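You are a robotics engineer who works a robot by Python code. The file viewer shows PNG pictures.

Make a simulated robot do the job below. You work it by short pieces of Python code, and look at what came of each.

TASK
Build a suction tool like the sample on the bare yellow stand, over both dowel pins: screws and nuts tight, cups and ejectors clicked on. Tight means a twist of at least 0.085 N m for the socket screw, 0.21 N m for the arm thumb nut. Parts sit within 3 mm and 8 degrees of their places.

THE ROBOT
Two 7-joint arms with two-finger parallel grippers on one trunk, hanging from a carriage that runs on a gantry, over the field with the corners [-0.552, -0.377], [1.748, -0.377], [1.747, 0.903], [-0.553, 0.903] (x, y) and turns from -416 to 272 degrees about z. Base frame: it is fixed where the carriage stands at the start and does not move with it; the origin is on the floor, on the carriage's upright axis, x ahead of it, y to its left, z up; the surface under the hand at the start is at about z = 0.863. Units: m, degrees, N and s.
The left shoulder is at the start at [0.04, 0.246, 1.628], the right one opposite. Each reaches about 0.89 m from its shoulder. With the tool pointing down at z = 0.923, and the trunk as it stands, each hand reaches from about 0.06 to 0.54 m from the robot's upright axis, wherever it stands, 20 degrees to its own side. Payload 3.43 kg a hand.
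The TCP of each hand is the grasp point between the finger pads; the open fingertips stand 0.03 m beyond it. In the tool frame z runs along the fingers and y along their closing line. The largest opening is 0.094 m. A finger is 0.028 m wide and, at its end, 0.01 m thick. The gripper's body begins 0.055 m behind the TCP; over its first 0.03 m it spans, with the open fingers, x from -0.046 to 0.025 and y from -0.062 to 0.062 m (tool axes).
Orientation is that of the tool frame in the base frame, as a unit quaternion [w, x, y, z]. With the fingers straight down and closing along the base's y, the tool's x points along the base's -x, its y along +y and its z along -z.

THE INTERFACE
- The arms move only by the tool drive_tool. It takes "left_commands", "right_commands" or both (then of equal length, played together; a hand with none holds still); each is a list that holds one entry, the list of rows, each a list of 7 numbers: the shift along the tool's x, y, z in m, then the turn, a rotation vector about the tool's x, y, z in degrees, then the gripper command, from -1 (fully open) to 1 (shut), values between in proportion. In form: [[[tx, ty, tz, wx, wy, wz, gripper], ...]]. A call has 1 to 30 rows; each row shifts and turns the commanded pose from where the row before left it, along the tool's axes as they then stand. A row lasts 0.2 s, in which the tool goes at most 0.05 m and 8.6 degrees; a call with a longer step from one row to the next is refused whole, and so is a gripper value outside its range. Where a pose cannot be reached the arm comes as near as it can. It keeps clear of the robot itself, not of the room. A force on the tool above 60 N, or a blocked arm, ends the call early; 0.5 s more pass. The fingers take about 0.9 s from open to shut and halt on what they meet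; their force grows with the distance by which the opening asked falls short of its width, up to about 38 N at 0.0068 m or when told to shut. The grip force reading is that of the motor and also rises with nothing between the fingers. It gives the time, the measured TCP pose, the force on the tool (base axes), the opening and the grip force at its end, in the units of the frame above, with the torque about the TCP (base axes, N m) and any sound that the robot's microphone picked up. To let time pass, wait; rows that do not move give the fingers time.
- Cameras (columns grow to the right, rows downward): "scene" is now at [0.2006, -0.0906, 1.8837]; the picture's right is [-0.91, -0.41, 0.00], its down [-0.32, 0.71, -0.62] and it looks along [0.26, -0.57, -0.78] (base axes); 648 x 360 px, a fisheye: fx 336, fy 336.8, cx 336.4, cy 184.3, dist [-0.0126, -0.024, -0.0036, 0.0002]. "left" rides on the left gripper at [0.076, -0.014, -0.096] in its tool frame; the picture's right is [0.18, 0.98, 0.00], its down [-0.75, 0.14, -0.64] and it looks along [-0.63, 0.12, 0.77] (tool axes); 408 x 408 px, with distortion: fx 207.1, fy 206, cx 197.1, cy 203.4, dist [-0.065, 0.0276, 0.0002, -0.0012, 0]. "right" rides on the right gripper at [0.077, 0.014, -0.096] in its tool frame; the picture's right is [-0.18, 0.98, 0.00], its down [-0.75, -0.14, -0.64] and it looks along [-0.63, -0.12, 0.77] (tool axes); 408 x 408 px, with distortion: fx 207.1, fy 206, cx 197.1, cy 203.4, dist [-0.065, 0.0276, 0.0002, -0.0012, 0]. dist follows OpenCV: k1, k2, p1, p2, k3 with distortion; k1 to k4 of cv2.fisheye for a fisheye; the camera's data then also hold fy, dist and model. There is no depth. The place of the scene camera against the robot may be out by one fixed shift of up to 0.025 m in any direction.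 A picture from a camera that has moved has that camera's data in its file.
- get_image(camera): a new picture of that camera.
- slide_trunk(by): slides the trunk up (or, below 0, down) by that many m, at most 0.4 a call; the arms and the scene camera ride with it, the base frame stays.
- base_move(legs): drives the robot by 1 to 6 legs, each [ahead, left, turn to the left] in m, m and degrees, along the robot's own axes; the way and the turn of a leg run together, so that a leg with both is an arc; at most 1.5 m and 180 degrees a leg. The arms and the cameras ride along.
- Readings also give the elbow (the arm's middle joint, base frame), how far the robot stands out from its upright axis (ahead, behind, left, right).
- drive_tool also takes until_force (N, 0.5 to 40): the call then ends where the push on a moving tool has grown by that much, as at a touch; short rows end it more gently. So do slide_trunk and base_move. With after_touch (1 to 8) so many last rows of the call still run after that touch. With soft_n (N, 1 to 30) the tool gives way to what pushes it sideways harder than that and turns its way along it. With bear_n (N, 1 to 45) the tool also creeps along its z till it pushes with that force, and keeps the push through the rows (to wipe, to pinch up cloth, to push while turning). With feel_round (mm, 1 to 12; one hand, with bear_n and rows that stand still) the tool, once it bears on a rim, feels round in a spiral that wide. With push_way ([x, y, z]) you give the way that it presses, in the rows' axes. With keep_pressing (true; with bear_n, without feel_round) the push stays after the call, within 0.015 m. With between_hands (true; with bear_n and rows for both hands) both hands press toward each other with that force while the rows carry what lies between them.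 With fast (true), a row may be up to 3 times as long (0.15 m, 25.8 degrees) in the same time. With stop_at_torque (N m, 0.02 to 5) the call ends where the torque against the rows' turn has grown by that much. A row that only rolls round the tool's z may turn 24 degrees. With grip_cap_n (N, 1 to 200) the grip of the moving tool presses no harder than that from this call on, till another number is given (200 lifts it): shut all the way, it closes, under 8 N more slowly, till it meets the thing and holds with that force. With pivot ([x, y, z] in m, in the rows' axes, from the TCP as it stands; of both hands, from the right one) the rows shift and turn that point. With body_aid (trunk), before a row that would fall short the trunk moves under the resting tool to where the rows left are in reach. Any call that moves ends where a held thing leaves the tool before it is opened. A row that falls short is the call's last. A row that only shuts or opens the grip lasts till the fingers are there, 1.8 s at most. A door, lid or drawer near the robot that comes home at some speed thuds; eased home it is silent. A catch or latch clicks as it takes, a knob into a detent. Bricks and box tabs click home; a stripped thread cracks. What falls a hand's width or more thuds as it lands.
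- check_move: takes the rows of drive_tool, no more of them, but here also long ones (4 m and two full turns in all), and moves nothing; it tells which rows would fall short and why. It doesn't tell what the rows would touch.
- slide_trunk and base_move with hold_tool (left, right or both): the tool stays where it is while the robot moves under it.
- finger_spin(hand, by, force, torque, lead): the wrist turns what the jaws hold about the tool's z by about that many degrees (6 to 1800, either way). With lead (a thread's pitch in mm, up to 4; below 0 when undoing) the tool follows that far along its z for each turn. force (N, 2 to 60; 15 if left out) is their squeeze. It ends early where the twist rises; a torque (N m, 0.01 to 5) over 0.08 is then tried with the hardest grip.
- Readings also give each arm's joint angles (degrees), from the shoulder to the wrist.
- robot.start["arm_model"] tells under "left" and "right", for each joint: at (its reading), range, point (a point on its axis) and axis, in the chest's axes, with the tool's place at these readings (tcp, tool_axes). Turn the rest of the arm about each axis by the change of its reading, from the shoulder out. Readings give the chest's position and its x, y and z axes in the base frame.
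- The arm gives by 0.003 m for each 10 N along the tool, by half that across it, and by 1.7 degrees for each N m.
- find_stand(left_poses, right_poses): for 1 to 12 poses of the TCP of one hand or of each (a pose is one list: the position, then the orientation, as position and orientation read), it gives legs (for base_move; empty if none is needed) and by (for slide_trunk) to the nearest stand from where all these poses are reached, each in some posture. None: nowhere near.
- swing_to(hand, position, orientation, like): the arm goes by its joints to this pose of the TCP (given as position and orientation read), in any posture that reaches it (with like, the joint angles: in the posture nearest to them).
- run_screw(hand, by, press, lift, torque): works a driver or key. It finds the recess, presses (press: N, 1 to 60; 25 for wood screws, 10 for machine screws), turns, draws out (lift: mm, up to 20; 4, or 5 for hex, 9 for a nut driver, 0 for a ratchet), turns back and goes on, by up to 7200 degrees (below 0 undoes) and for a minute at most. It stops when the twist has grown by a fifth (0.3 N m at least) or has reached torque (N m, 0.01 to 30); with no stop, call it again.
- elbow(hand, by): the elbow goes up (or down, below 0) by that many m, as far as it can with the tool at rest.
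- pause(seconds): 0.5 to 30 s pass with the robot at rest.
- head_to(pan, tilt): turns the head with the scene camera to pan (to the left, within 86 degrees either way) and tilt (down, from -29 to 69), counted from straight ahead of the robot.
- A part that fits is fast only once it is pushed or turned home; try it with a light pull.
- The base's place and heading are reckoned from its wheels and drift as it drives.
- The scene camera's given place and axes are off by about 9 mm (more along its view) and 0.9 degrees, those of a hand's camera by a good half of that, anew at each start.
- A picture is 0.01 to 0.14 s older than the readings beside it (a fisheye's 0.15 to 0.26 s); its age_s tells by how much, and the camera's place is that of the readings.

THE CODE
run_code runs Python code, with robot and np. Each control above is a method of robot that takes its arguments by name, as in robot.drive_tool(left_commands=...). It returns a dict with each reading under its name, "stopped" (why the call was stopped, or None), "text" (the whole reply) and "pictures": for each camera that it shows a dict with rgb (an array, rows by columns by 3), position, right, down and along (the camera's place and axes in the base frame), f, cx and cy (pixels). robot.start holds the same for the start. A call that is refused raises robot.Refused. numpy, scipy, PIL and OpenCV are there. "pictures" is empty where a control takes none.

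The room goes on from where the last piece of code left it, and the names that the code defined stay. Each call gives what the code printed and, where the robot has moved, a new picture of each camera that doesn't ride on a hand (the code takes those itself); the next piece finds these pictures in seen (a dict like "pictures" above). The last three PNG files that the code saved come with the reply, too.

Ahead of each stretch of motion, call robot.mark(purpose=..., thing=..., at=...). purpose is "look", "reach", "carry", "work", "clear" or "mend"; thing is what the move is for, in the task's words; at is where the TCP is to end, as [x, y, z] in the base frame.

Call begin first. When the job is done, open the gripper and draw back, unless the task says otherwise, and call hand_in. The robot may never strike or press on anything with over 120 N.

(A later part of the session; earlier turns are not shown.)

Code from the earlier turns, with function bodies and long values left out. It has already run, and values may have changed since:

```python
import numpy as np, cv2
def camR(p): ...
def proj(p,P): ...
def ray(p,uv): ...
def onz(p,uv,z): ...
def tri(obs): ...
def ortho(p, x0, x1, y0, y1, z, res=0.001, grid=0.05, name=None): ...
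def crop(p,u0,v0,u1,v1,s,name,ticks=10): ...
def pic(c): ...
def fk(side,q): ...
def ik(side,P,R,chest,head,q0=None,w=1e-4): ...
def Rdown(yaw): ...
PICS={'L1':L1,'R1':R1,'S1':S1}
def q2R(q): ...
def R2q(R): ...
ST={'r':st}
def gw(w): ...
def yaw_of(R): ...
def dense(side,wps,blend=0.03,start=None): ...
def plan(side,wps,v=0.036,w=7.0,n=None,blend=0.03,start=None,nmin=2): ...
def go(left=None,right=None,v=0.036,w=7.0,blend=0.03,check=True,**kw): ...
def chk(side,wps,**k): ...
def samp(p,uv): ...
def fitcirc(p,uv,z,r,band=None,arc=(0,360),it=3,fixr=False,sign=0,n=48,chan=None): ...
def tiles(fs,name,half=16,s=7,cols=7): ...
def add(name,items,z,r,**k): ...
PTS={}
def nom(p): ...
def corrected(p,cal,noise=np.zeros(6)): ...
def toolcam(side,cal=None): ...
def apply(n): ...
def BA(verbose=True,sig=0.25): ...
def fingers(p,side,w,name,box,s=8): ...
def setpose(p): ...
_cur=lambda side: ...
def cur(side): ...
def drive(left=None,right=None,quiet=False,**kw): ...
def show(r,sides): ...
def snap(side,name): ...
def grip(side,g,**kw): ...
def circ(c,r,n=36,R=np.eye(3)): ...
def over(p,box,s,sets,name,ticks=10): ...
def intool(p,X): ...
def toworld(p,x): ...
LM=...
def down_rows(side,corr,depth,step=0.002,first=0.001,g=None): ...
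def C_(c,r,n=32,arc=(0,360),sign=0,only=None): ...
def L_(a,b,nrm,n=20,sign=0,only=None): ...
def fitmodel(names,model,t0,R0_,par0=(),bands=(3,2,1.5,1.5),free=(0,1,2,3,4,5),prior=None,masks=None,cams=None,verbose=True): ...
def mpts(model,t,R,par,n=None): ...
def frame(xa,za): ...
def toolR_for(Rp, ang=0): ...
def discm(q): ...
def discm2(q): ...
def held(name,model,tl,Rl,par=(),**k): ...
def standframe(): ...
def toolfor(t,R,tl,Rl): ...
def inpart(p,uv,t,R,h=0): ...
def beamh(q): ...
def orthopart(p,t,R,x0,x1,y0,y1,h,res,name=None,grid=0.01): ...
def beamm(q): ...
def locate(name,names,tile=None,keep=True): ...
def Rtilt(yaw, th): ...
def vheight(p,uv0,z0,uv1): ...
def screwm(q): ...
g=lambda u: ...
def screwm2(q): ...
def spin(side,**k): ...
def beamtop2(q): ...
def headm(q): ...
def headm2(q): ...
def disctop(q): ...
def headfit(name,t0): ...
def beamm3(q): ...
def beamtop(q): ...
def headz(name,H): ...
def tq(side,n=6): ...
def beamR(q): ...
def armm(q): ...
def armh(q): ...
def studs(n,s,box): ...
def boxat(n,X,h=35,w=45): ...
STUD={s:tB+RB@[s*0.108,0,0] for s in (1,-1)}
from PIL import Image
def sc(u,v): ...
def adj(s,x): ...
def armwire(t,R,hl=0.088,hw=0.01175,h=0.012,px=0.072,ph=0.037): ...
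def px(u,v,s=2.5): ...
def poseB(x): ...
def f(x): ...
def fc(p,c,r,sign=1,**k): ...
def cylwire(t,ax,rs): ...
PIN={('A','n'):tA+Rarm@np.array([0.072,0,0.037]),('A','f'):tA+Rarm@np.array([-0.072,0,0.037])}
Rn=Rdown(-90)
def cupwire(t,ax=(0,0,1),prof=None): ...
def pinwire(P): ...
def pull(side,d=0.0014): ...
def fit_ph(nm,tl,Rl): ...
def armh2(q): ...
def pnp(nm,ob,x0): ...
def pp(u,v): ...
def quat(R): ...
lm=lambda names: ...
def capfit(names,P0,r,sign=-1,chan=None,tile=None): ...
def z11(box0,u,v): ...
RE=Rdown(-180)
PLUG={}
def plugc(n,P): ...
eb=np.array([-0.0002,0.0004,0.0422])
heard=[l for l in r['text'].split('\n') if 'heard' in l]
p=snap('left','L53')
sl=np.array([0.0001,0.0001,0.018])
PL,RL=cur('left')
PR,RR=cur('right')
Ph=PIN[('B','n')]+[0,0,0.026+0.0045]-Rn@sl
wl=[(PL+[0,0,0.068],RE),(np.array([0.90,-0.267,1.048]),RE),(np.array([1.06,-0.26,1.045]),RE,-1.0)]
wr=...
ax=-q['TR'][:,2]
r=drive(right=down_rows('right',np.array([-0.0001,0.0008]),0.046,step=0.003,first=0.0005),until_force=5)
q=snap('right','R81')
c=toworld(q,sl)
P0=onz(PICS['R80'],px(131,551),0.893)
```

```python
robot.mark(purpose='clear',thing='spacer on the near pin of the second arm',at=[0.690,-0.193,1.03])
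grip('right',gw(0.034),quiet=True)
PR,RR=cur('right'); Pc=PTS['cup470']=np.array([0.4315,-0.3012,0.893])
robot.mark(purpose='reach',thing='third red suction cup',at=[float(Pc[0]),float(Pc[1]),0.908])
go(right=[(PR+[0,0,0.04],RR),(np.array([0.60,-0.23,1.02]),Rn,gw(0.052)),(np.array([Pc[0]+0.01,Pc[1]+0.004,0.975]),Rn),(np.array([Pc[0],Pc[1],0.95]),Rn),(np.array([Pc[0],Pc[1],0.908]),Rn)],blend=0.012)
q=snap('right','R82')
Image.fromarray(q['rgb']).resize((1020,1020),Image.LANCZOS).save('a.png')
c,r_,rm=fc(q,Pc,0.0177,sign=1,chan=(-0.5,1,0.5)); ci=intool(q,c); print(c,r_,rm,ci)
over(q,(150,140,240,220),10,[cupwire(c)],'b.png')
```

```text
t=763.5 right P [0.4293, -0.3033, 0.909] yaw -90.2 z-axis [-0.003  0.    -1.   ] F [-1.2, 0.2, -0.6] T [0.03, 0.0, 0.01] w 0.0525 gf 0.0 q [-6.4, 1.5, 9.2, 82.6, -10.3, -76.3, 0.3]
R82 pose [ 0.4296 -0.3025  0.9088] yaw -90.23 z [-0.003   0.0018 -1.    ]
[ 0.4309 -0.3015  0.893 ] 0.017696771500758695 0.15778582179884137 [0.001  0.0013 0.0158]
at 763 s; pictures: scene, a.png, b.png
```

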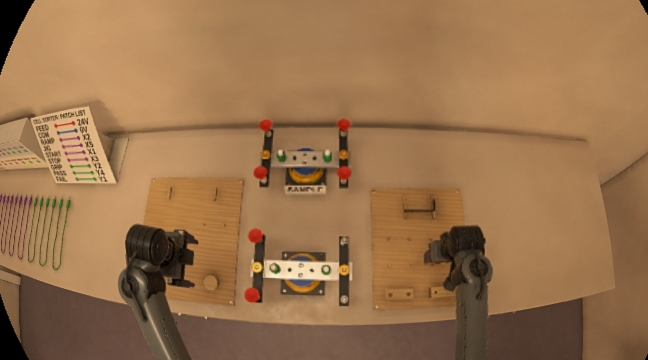

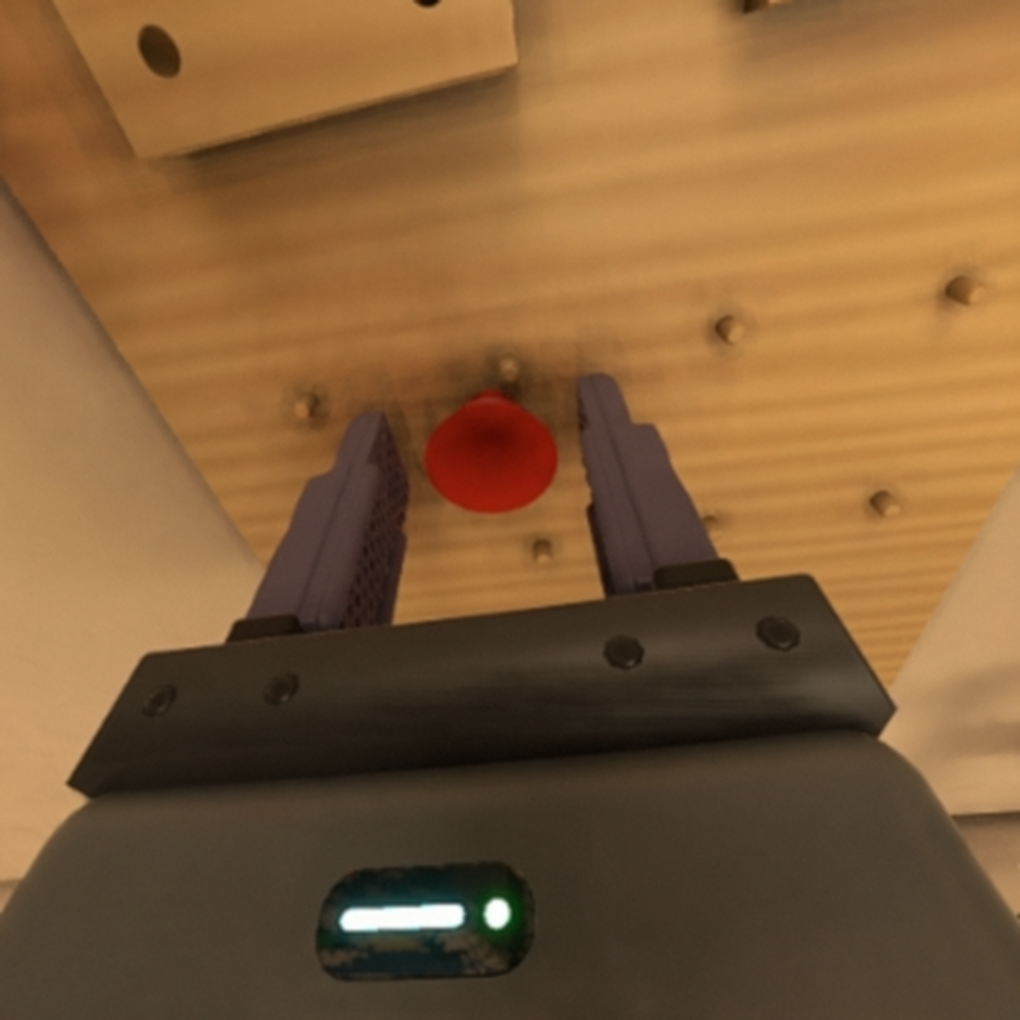

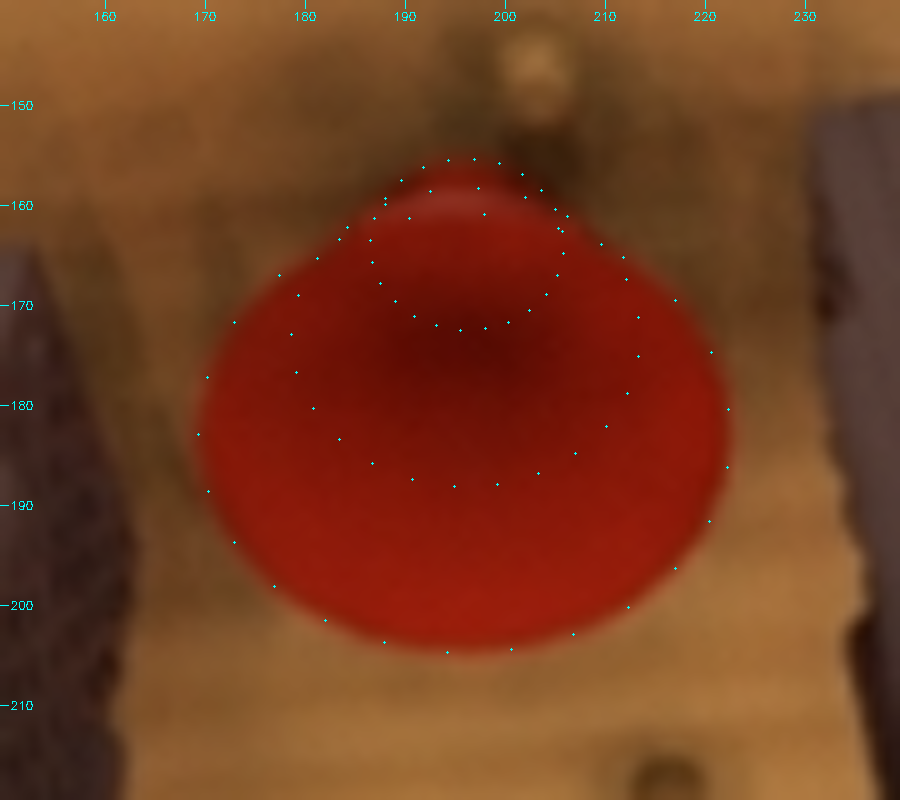

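```python
drive(right=[[0.0008,0.0011,0.0005,0,0,0,gw(0.044)]],quiet=True)
q=snap('right','R83')
c,r_,rm=fc(q,c,0.0177,sign=1,chan=(-0.5,1,0.5)); ci=intool(q,c); print(c,r_,rm,ci)
assert abs(ci[1])<0.0009
grip('right',1.0)
q=snap('right','R84')
cl=ci*[1,0,1]+[0,0.0001,0]; cb=cl+[0,ci[1]*0.5-0.0002,0.028]
over(q,(150,140,240,220),10,[cupwire(toworld(q,cl))],'c.png')
Ph=PIN[('B','f')]+[0,0,0.004]-Rn@cb
robot.mark(purpose='carry',thing='suction cup onto the far pin of the second arm',at=list(map(float,Ph-[0,0,0.015])))
PR,RR=cur('right')
go(right=[(PR+[0,0,0.05],Rn),(np.array([0.61,-0.33,1.035]),Rn),(Ph+[-0.012,0,0.009],Rn),(Ph,Rn)],blend=0.02)
q=snap('right','R85')
locate('R85',['st_b1','st_b3'],tile='t.png',keep=False)
print('stud',fc(q,STUD[-1]+[0,0,0.0257],0.003,sign=-1),'before',fc(PICS['R75'],STUD[-1]+[0,0,0.0257],0.003,sign=-1))
c=toworld(q,cl); b=toworld(q,cb); ax=(c-b)/np.linalg.norm(c-b); print(b-PIN[('B','f')])
over(q,(155,125,235,215),10,[cupwire(c,ax),pinwire(PIN[('B','f')])],'b.png')
```

```text
R83 pose [ 0.4322 -0.3009  0.909 ] yaw -90.23 z [-0.0008  0.0006 -1.    ]
[ 0.4321 -0.3012  0.893 ] 0.01769641295305136 0.18288451605805003 [-0.0003 -0.0001  0.016 ]
t=765.2 right P [0.432, -0.3009, 0.9089] yaw -90.2 z-axis [-0.003  0.    -1.   ] F [0.1, -0.4, -0.2] T [0.01, -0.01, -0.03] w 0.0337 gf 38.0 q [-6.7, 1.5, 9.0, 82.9, -10.1, -76.3, 0.5]
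R84 pose [ 0.4322 -0.3008  0.909 ] yaw -90.24 z [-0.0007  0.0007 -1.    ]
t=767.6 right P [0.6902, -0.3374, 1.029] yaw -90.2 z-axis [-0.003  0.    -1.   ] F [-1.3, 0.5, 0.5] T [0.01, 0.03, -0.03] w 0.0337 gf 38.1 q [3.4, -1.7, -29.5, 91.2, 0.9, -95.1, 28.0]
R85 pose [ 0.6911 -0.3378  1.0289] yaw -90.08 z [-0.0028  0.0001 -1.    ]
R85 located [ 0.691  -0.3374  1.0289] z [-0.0029  0.0004 -1.    ] yaw -90.07 with ['st_b1', 'st_b3'] res 0.03 shift [-0.1  0.3  0. ]
stud (array([ 0.6902, -0.2664,  0.958 ]), 0.0030750769628774257, 0.08177523802207766) before (array([ 0.6902, -0.2661,  0.958 ]), 0.0030851904274473434, 0.06020442249932631)
[ 0.0007 -0.0001  0.0037]
at 768 s; pictures: scene, c.png, t.png, b.png
```

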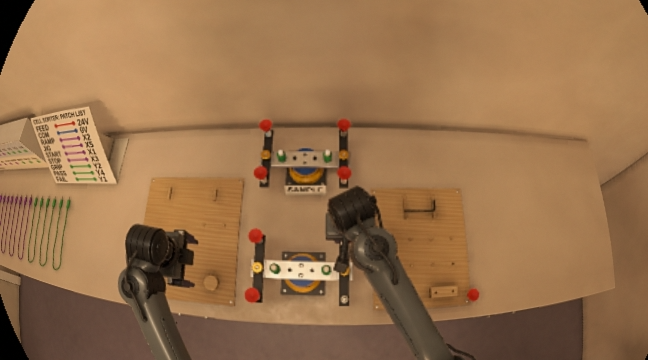

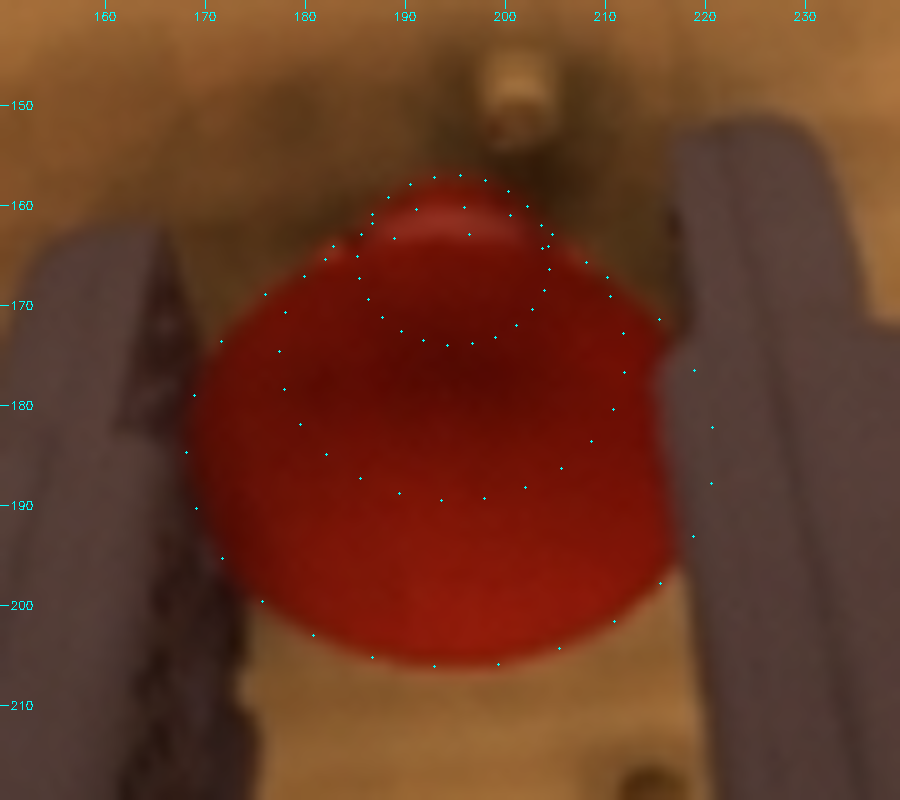

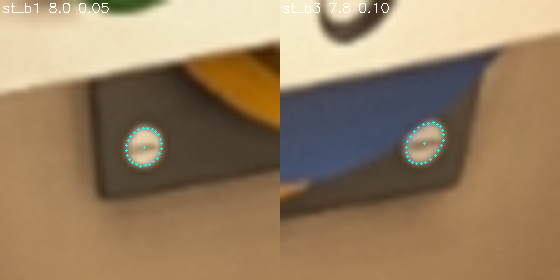

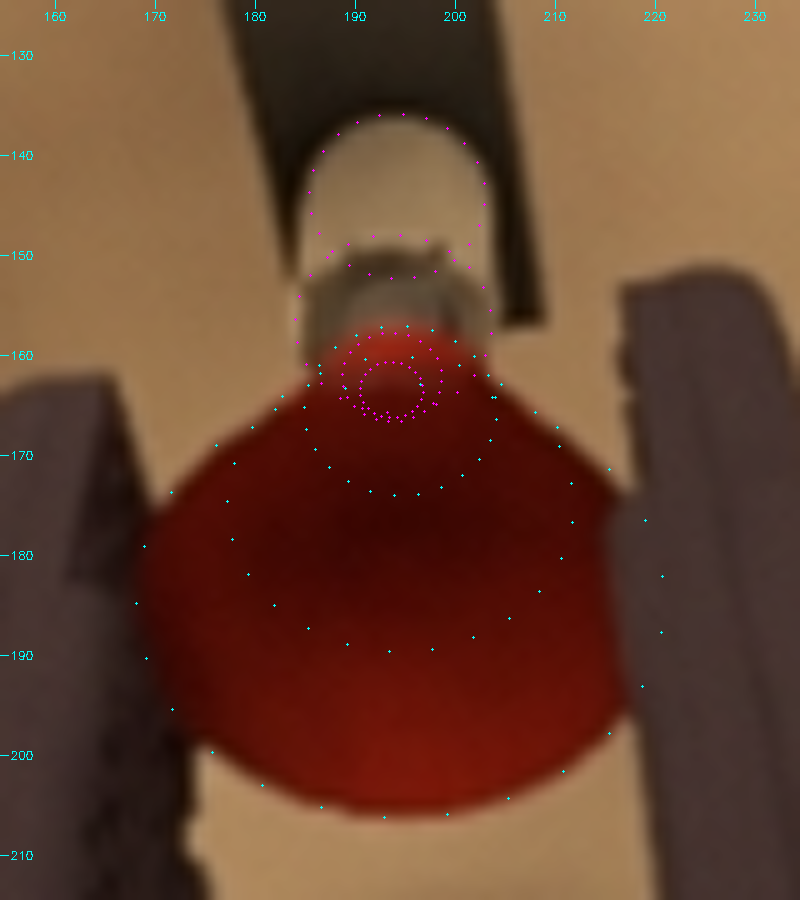

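```python
robot.mark(purpose='work',thing='third suction cup, press on',at=[0.690,-0.3376,1.014])
r=drive(right=down_rows('right',np.array([-0.0006,-0.0003]),0.0185,step=0.0015,first=0.0003),until_force=6)
heard=[l for l in r['text'].split('\n') if 'heard' in l]; print(heard)
q=snap('right','R86')
locate('R86',['st_b1','st_b3'],keep=False)
c=toworld(q,cl); b=toworld(q,cb); ax=(c-b)/np.linalg.norm(c-b); print(b-PIN[('B','f')])
over(q,(155,125,235,215),10,[cupwire(c,ax),pinwire(PIN[('B','f')])],'b.png')
if heard:
    robot.mark(purpose='work',thing='third suction cup, light pull check',at=[0.690,-0.3376,1.0155])
    pull('right',0.0012)
```

```text
t=770.8 right P [0.689, -0.337, 1.0148] yaw -90.2 z-axis [-0.006  0.003 -1.   ] F [0.2, 1.7, 0.7] T [-0.08, 0.6, 0.13] w 0.0337 gf 38.0 q [3.5, -1.6, -29.6, 89.1, 1.0, -93.3, 27.9]
  stopped: stopped in row 14 (right hand): the force on the tool changed by as much as was asked; the commanded pose now lies on the row's line, as far along as the tool got | ['heard: snap', "stopped in row 14 (right hand): the force on the tool changed by as much as was asked; the commanded pose now lies on the row's line, as far along as the tool got"]
['heard: snap']
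R86 pose [ 0.6896 -0.3367  1.0153] yaw -90.13 z [-0.0068  0.0013 -1.    ]
R86 located [ 0.69   -0.3364  1.0153] z [-0.0064  0.0016 -1.    ] yaw -90.13 with ['st_b1'] res 0.02 shift [0.4 0.3 0. ]
[-0.0004  0.0009 -0.01  ]
t=772.1 right P [0.6891, -0.3369, 1.0148] yaw -90.2 z-axis [-0.004  0.001 -1.   ] F [0.1, -0.6, -5.5] T [0.0, 0.12, 0.09] w 0.0337 gf 37.8 q [3.5, -1.6, -29.6, 89.1, 1.0, -93.3, 27.9]
['right_mean force: [1.19, 0.65, -4.93]']
at 772 s; pictures: scene, b.png
```

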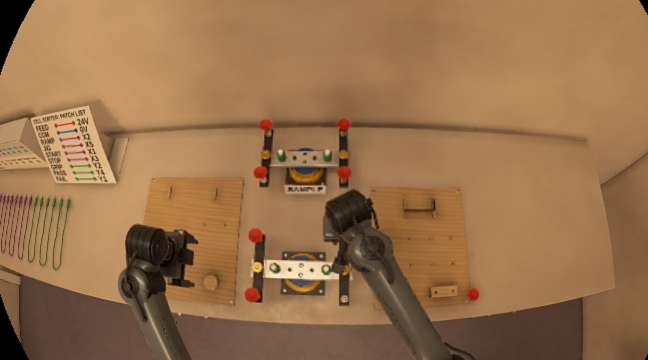

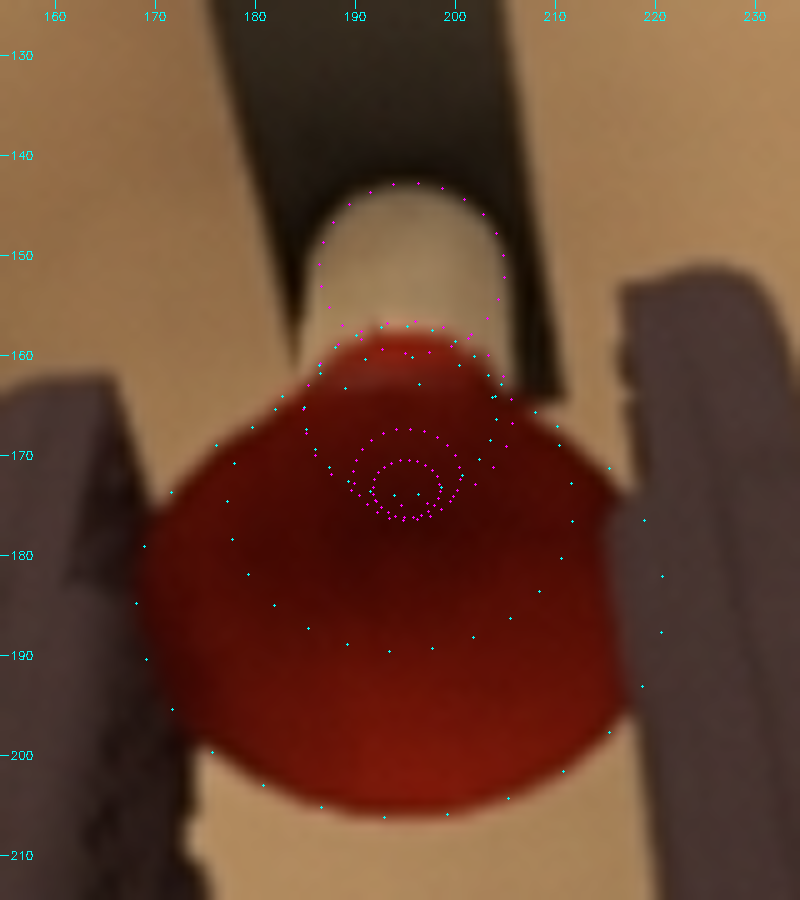

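```python
robot.mark(purpose='clear',thing='suction cup on the far pin of the second arm',at=[0.690,-0.337,1.047])
grip('right',gw(0.050),quiet=True)
PR,RR=cur('right'); Pc=PTS['cup350']
robot.mark(purpose='reach',thing='last red suction cup',at=[float(Pc[0]),float(Pc[1]),0.908])
go(right=[(PR+[0,0,0.033],Rn),(np.array([0.62,-0.31,1.04]),Rn,gw(0.052)),(np.array([0.48,-0.25,0.99]),Rn),(np.array([Pc[0]+0.004,Pc[1]-0.002,0.965]),Rn),(np.array([Pc[0],Pc[1],0.94]),Rn),(np.array([Pc[0],Pc[1],0.908]),Rn)],blend=0.01)
q=snap('right','R87')
Image.fromarray(q['rgb']).resize((1020,1020),Image.LANCZOS).save('a.png')
c,r_,rm=fc(q,Pc,0.0177,sign=1,chan=(-0.5,1,0.5)); ci=intool(q,c); print(c,r_,rm,ci)
over(q,(150,140,240,220),10,[cupwire(c)],'b.png')
```

```text
t=776.8 right P [0.3298, -0.1912, 0.9054] yaw -89.8 z-axis [ 0.01  -0.001 -1.   ] F [0.4, -1.3, -0.3] T [0.02, 0.01, 0.0] w 0.0517 gf 0.1 q [-15.2, -6.0, 34.1, 90.8, -15.7, -74.5, -20.2]
R87 pose [ 0.3301 -0.1914  0.9061] yaw -89.97 z [ 0.0096 -0.0054 -0.9999]
[ 0.3292 -0.1916  0.893 ] 0.01785031934042112 0.21942197350379342 [-0.0001 -0.001   0.0131]
at 777 s; pictures: scene, a.png, b.png
```

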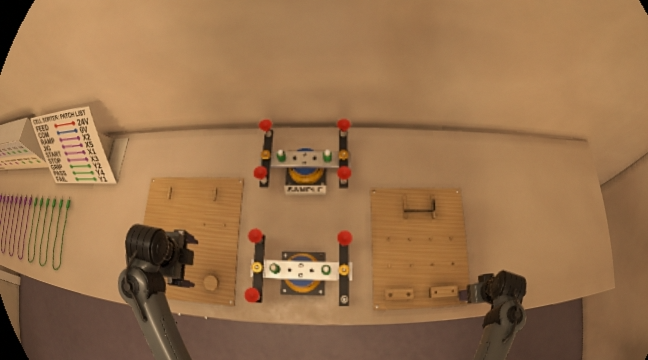

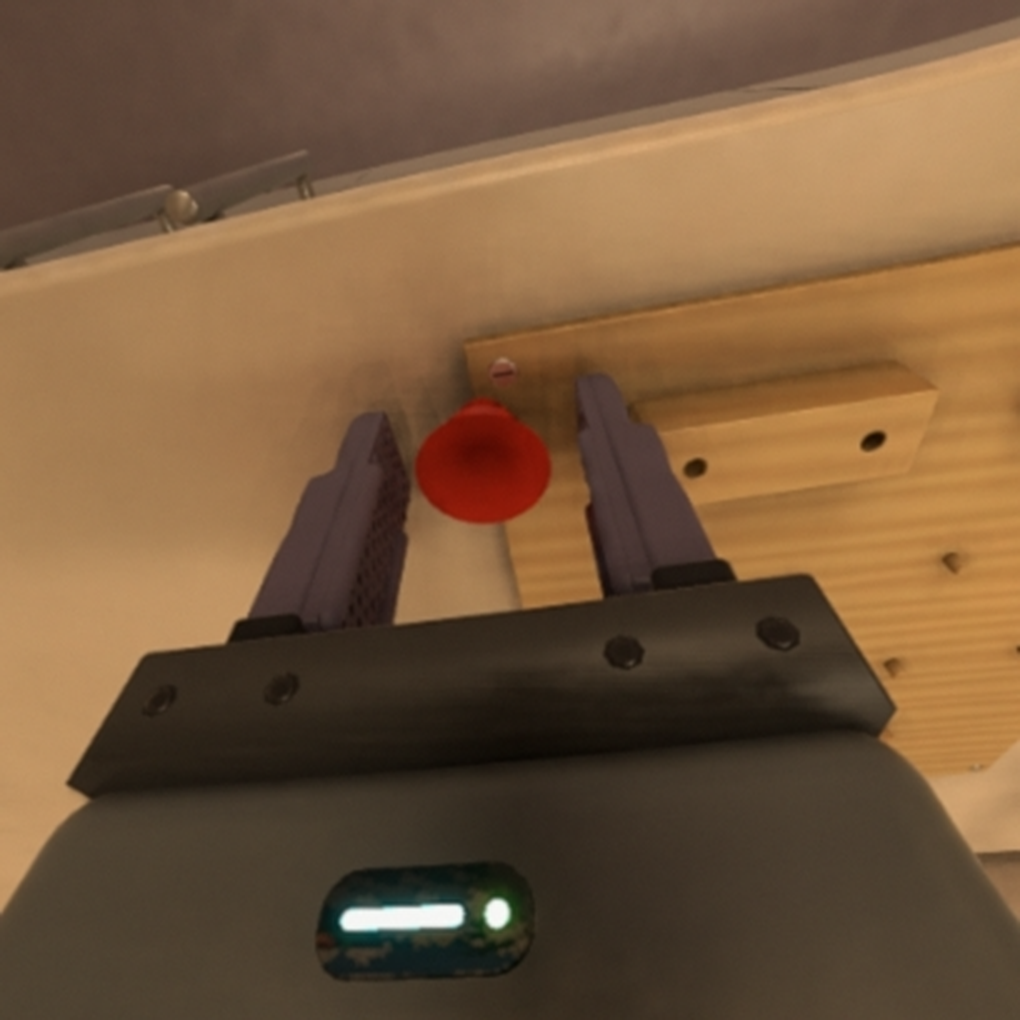

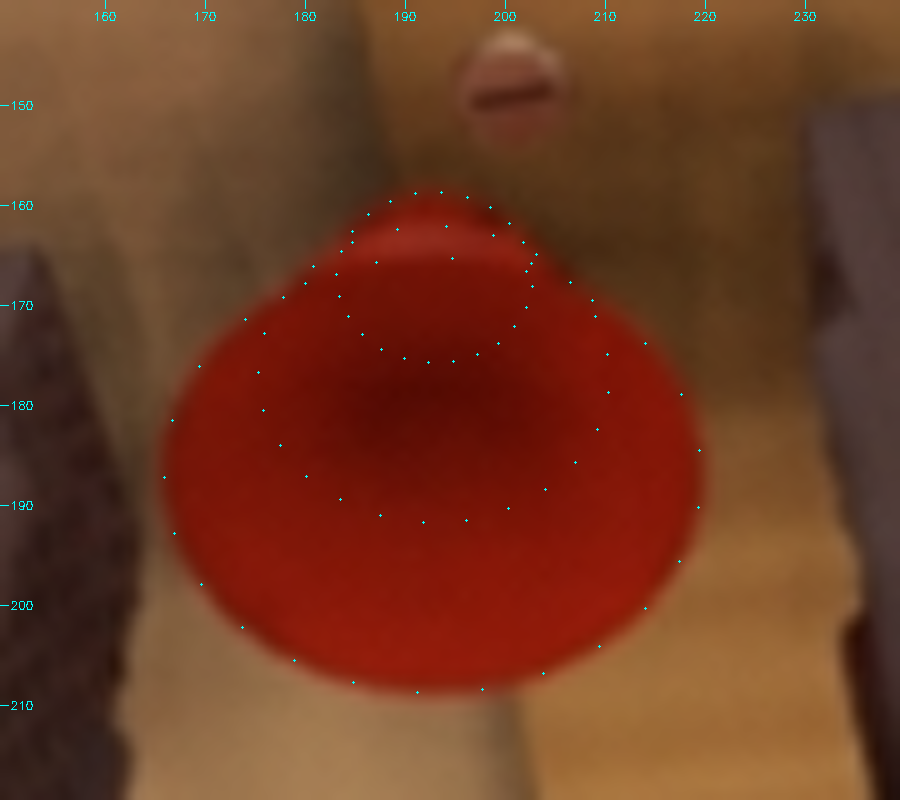

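```python
drive(right=[[0.0,-0.0009,-0.0015,0,0,0,gw(0.044)]],quiet=True)
q=snap('right','R88')
c,r_,rm=fc(q,c,0.0177,sign=1,chan=(-0.5,1,0.5)); ci=intool(q,c); print(c,r_,rm,ci)
assert abs(ci[1])<0.0009
grip('right',1.0)
q=snap('right','R89')
dn=q['TR'].T@np.array([0,0,-1.]); print(dn)
cl=ci*[1,0,1]+[0,0.0001,0]; cb=cl+dn*0.028+[0,ci[1]*0.5-0.0002,0]
over(q,(150,140,240,220),10,[cupwire(toworld(q,cl))],'c.png')
Ph=PIN[('B','n')]+[0,0,0.004]-Rn@cb
robot.mark(purpose='carry',thing='suction cup onto the near pin of the second arm',at=list(map(float,Ph-[0,0,0.015])))
PR,RR=cur('right')
go(right=[(PR+[0,0,0.05],Rn),(np.array([0.50,-0.193,0.985]),Rn),(np.array([0.63,-0.194,1.037]),Rn),(Ph+[-0.012,0,0.009],Rn),(Ph,Rn)],blend=0.02)
q=snap('right','R90')
locate('R90',['st_b2','st_b4','blkh1','blkh2','bs5'],keep=False)
c=toworld(q,cl); b=toworld(q,cb); ax=(c-b)/np.linalg.norm(c-b); print(b-PIN[('B','n')])
over(q,(155,125,235,215),10,[cupwire(c,ax),pinwire(PIN[('B','n')])],'b.png')
```

```text
R88 pose [ 0.3304 -0.191   0.907 ] yaw -89.77 z [ 0.0096 -0.0017 -1.    ]
[ 0.3298 -0.1901  0.893 ] 0.01769090004674327 0.22647034926867946 [ 0.0009 -0.0007  0.014 ]
t=778.7 right P [0.3308, -0.1916, 0.9077] yaw -89.8 z-axis [ 0.011 -0.003 -1.   ] F [-0.5, -0.3, -0.3] T [0.02, -0.02, 0.0] w 0.0339 gf 38.2 q [-15.2, -6.1, 34.3, 91.1, -15.9, -74.8, -20.2]
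R89 pose [ 0.3304 -0.1909  0.9073] yaw -89.76 z [ 0.0101 -0.0013 -0.9999]
[ 0.0013 -0.0101  0.9999]
t=781.7 right P [0.6898, -0.196, 1.0262] yaw -89.8 z-axis [ 0.    -0.006 -1.   ] F [1.2, -0.1, -0.1] T [0.01, 0.01, 0.0] w 0.0339 gf 37.9 q [-11.3, 11.6, -43.1, 110.6, 6.0, -94.4, 37.4]
R90 pose [ 0.6906 -0.1955  1.0277] yaw -89.84 z [-0.0002 -0.0033 -1.    ]
R90 located [ 0.6912 -0.1955  1.0272] z [ 0.0011 -0.0035 -1.    ] yaw -89.91 with ['st_b2', 'st_b4', 'blkh1', 'blkh2', 'bs5'] res 0.46 shift [ 0.5 -0.1 -0.4]
[ 0.0001 -0.0011  0.004 ]
at 782 s; pictures: scene, c.png, b.png
```

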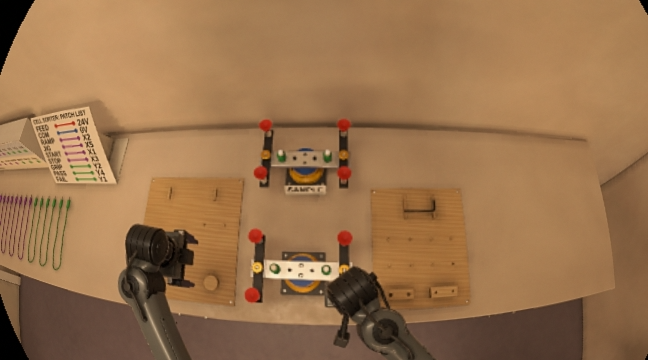

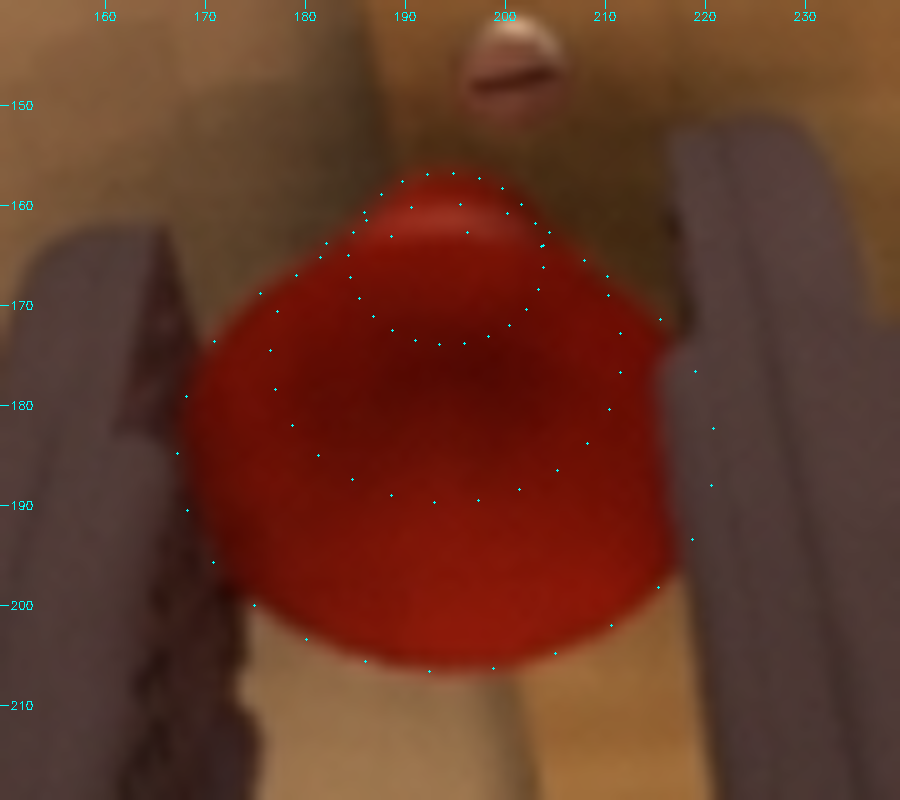

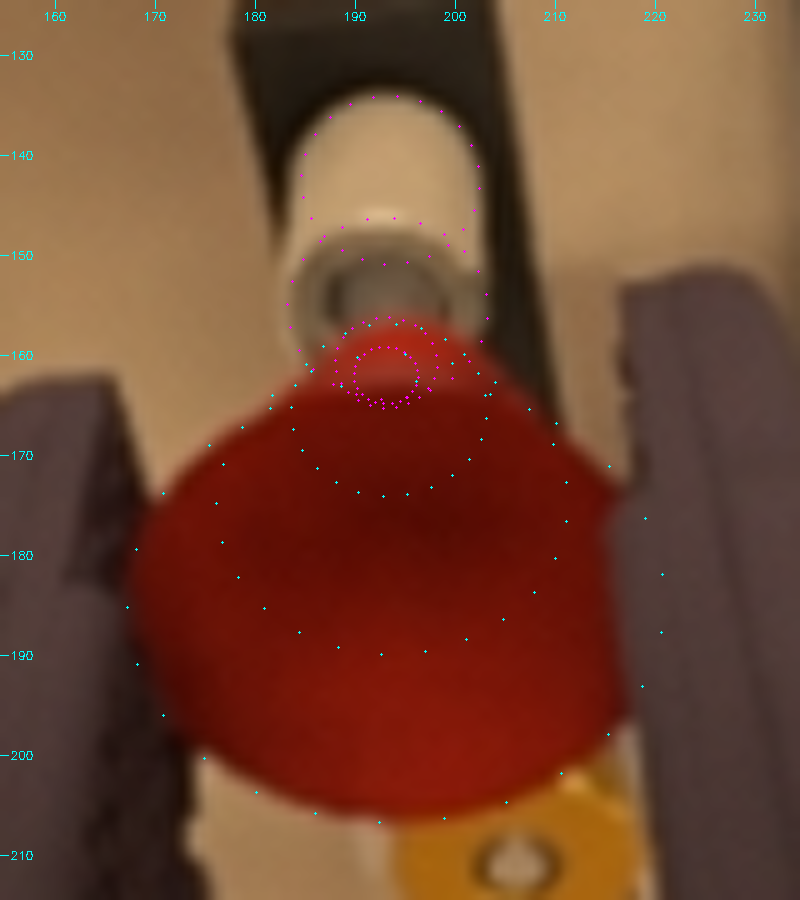

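```python
robot.mark(purpose='work',thing='last suction cup, press on',at=[0.6904,-0.1945,1.012])
r=drive(right=down_rows('right',np.array([-0.0008,0.0009]),0.019,step=0.0015,first=0.0003),until_force=6)
heard=[l for l in r['text'].split('\n') if 'heard' in l]; print(heard)
q=snap('right','R91')
locate('R91',['st_b2','st_b4','blkh1','blkh2','bs5'],keep=False)
c=toworld(q,cl); b=toworld(q,cb); ax=(c-b)/np.linalg.norm(c-b); print(b-PIN[('B','n')])
over(q,(155,125,235,215),10,[cupwire(c,ax),pinwire(PIN[('B','n')])],'b.png')
if heard:
    robot.mark(purpose='work',thing='last suction cup, light pull check',at=[0.6904,-0.1945,1.0135])
    pull('right',0.0012)
```

```text
t=784.9 right P [0.6903, -0.1931, 1.0123] yaw -89.7 z-axis [-0.017 -0.    -1.   ] F [2.5, 4.3, 0.6] T [-0.01, 0.37, 0.0] w 0.0339 gf 38.3 q [-10.6, 11.9, -44.2, 108.2, 6.2, -93.0, 38.1]
  stopped: stopped in row 13 (right hand): the force on the tool changed by as much as was asked; the commanded pose now lies on the row's line, as far along as the tool got | ['heard: snap', "stopped in row 13 (right hand): the force on the tool changed by as much as was asked; the commanded pose now lies on the row's line, as far along as the tool got"]
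['heard: snap']
R91 pose [ 0.6904 -0.1946  1.0125] yaw -89.72 z [-0.0156 -0.0002 -0.9999]
R91 located [ 0.6904 -0.1938  1.0133] z [-0.0141  0.0004 -0.9999] yaw -89.75 with ['st_b2', 'st_b4', 'blkh1', 'blkh2', 'bs5'] res 0.39 shift [-0.   0.7  0.8]
[-0.0012  0.0007 -0.01  ]
t=786.1 right P [0.6902, -0.1931, 1.0122] yaw -89.8 z-axis [-0.011 -0.    -1.   ] F [4.0, 2.1, -2.6] T [0.02, 0.56, 0.07] w 0.0339 gf 38.1 q [-10.9, 11.8, -43.9, 108.3, 6.2, -92.7, 37.9]
['right_mean force: [1.81, 2.12, -1.91]']
at 786 s; pictures: scene, b.png
```

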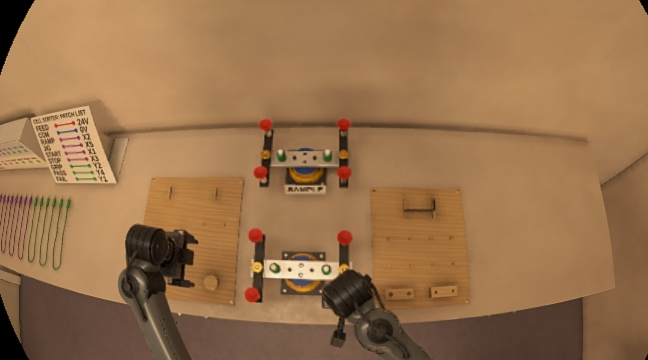

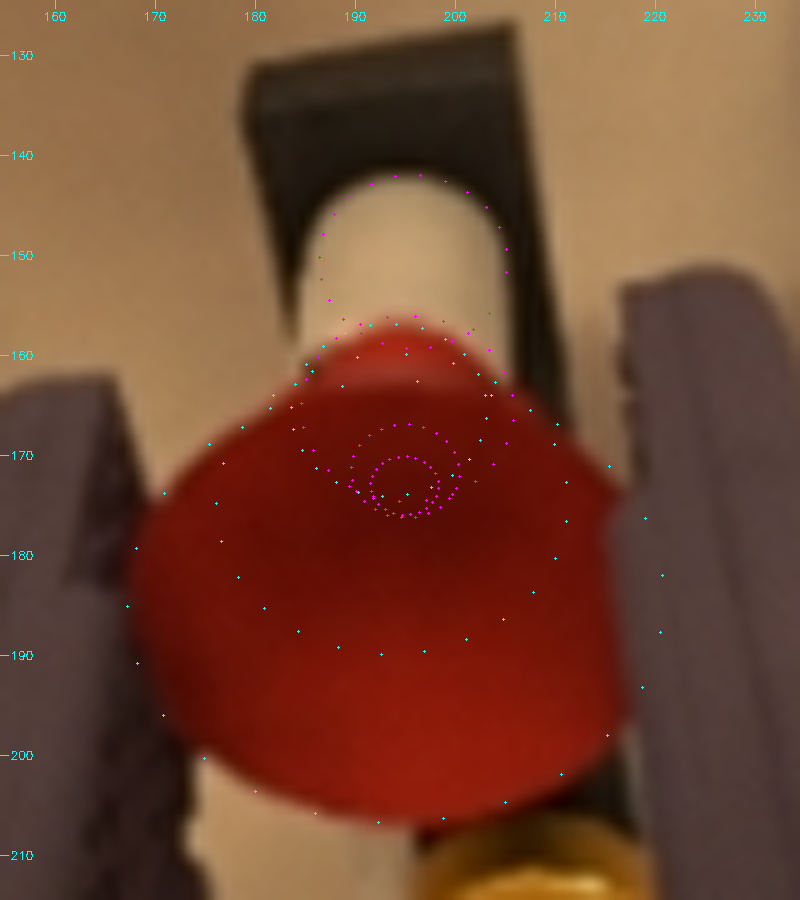

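```python
robot.mark(purpose='clear',thing='finished suction tool',at=[0.52,-0.24,1.04])
grip('right',gw(0.052),quiet=True)
PR,RR=cur('right')
go(right=[(PR+[0,0,0.042],Rn),(np.array([0.62,-0.215,1.055]),Rdown(-100),-1.0),(np.array([0.53,-0.24,1.045]),Rdown(-115),-1.0)],blend=0.012)
q=snap('right','R92'); p=snap('left','L54')
Image.fromarray(np.hstack([q['rgb'],p['rgb']])).resize((1632,816),Image.LANCZOS).save('a.png')
s=robot.get_image(camera='scene')['pictures']['scene']
Image.fromarray(s['rgb']).crop((225,105,385,320)).resize((960,1290),Image.LANCZOS).save('b.png')
ims=[]
for n in ('R80','R90'):
    for s_ in (-1,1):
        T=np.r_[PLUG[s_][:2],0.9323+0.0405]; uv=proj(PICS[n],T-[0,0,0.02])[0]
        u0=min(int(uv[0])-28,408-56); v0=int(uv[1])-28
        over(PICS[n],(u0,v0,u0+56,v0+56),7,[np.vstack(cylwire(T,[0,0,1],[(0,0.0065),(0.0405,0.012)]))],'x.png',ticks=100); ims.append(np.array(Image.open('x.png')))
Image.fromarray(np.hstack(ims)).save('c.png')
```

```text
t=789.5 right P [0.5294, -0.2415, 1.0448] yaw -115.1 z-axis [ 0.018 -0.003 -1.   ] F [0.2, 0.8, -0.6] T [-0.02, 0.01, -0.02] w 0.0939 gf 0.0 q [-20.1, 4.9, -11.4, 117.0, 13.7, -96.3, 23.0]
R92 pose [ 0.5282 -0.239   1.0451] yaw -115.09 z [ 0.0162 -0.0003 -0.9999]
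L54 pose [ 1.0608 -0.2599  1.0461] yaw -180.09 z [-0.0005 -0.0029 -1.    ]
at 789 s; pictures: scene, b.png, x.png, c.png
```

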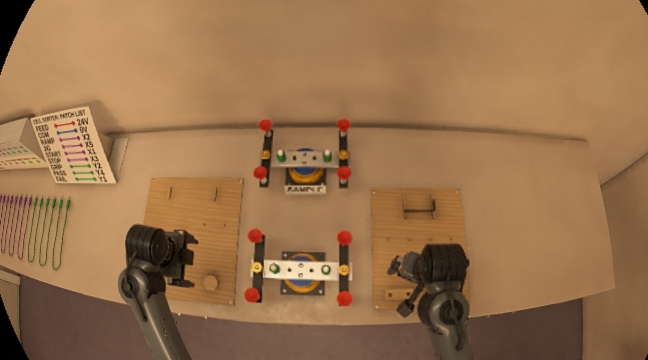

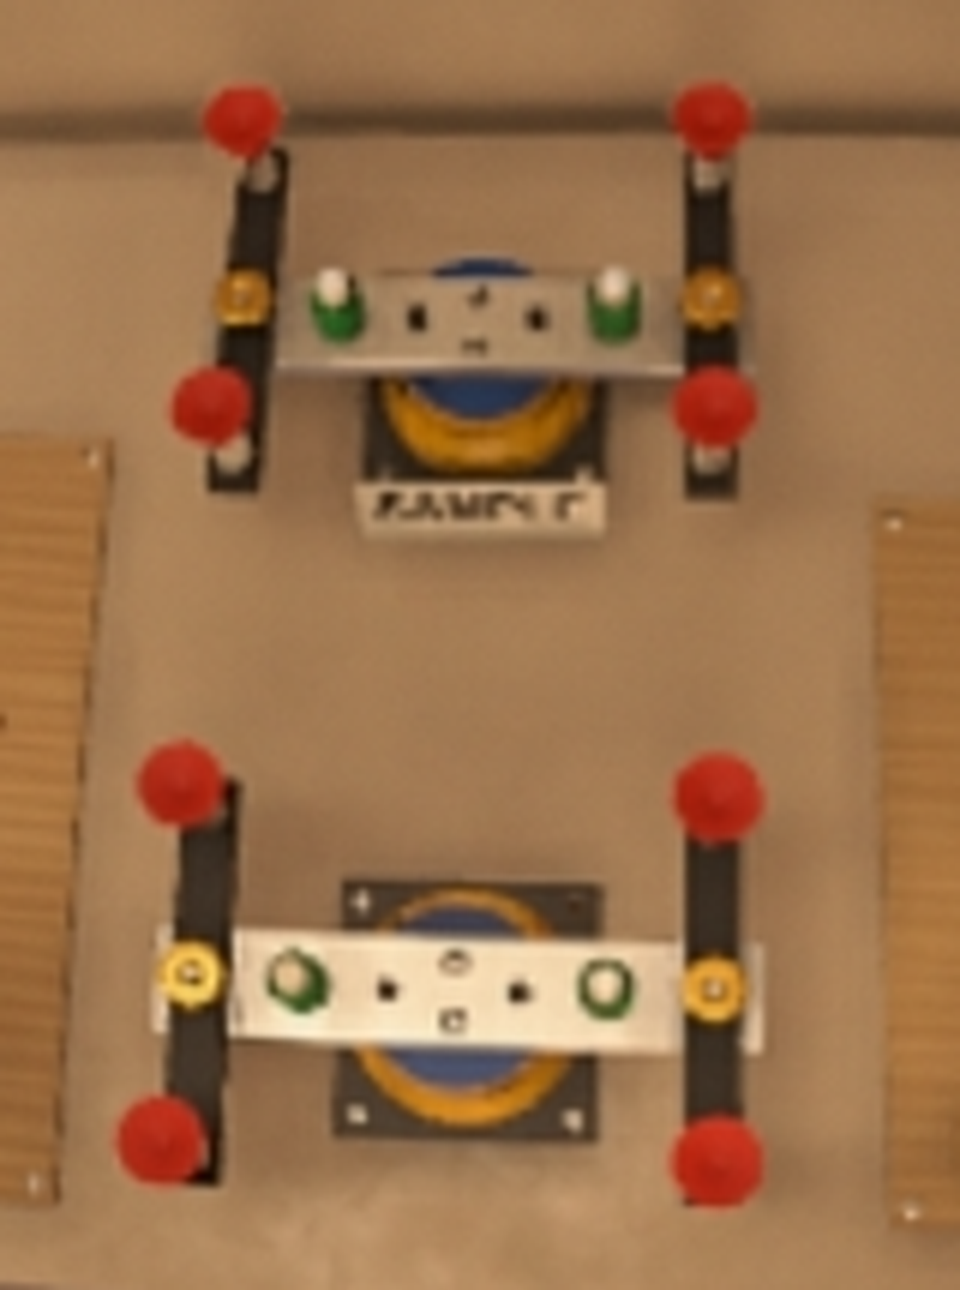

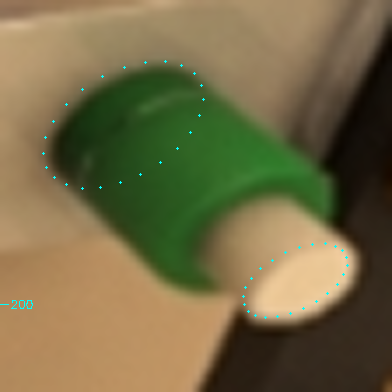

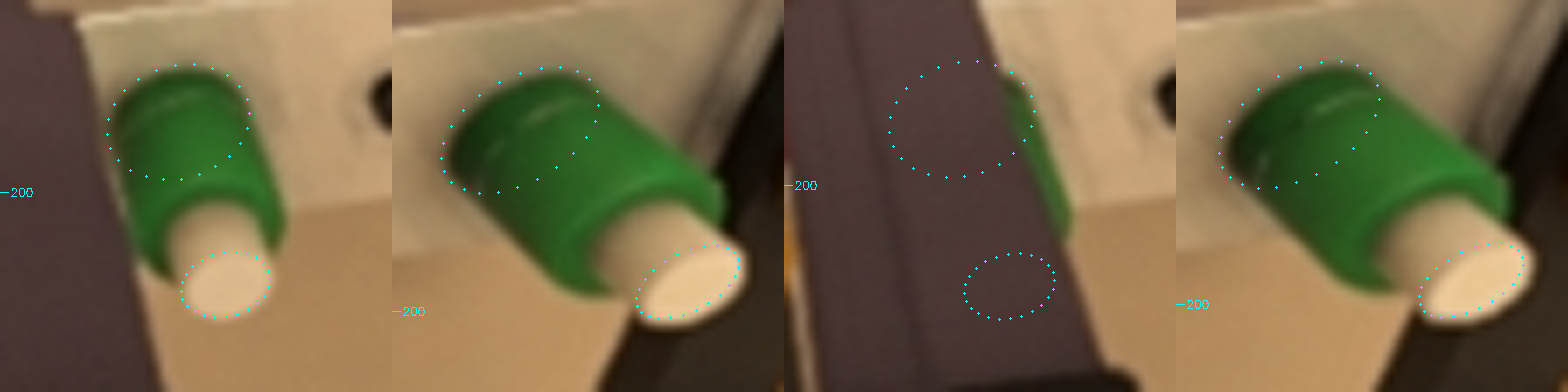

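```python
locate('R92',['st_b2','blkh1','blkh2','bs5'],keep=False)
q=PICS['R92']; p=PICS['L54']
W=[np.vstack([circ(PIN[k]+[0,0,0.017],0.0177) for k in PIN])]
over(q,(0,0,408,300),3,W,'a.png',ticks=50)
over(p,(0,0,408,300),3,W,'b.png',ticks=50)
print(ST['r']['left_grip_width'],ST['r']['right_grip_width'],ST['r']['left_wrist_force'],ST['r']['right_wrist_force'])
```

```text
R92 located [ 0.5296 -0.2404  1.0451] z [ 0.0177 -0.0016 -0.9998] yaw -115.08 with ['blkh1', 'blkh2', 'bs5'] res 0.17 shift [ 1.3 -1.2  0. ]
0.0938 0.0939 [-1.1, -0.8, 0.0] [0.2, 0.8, -0.6]
at 789 s; pictures: a.png, b.png
```

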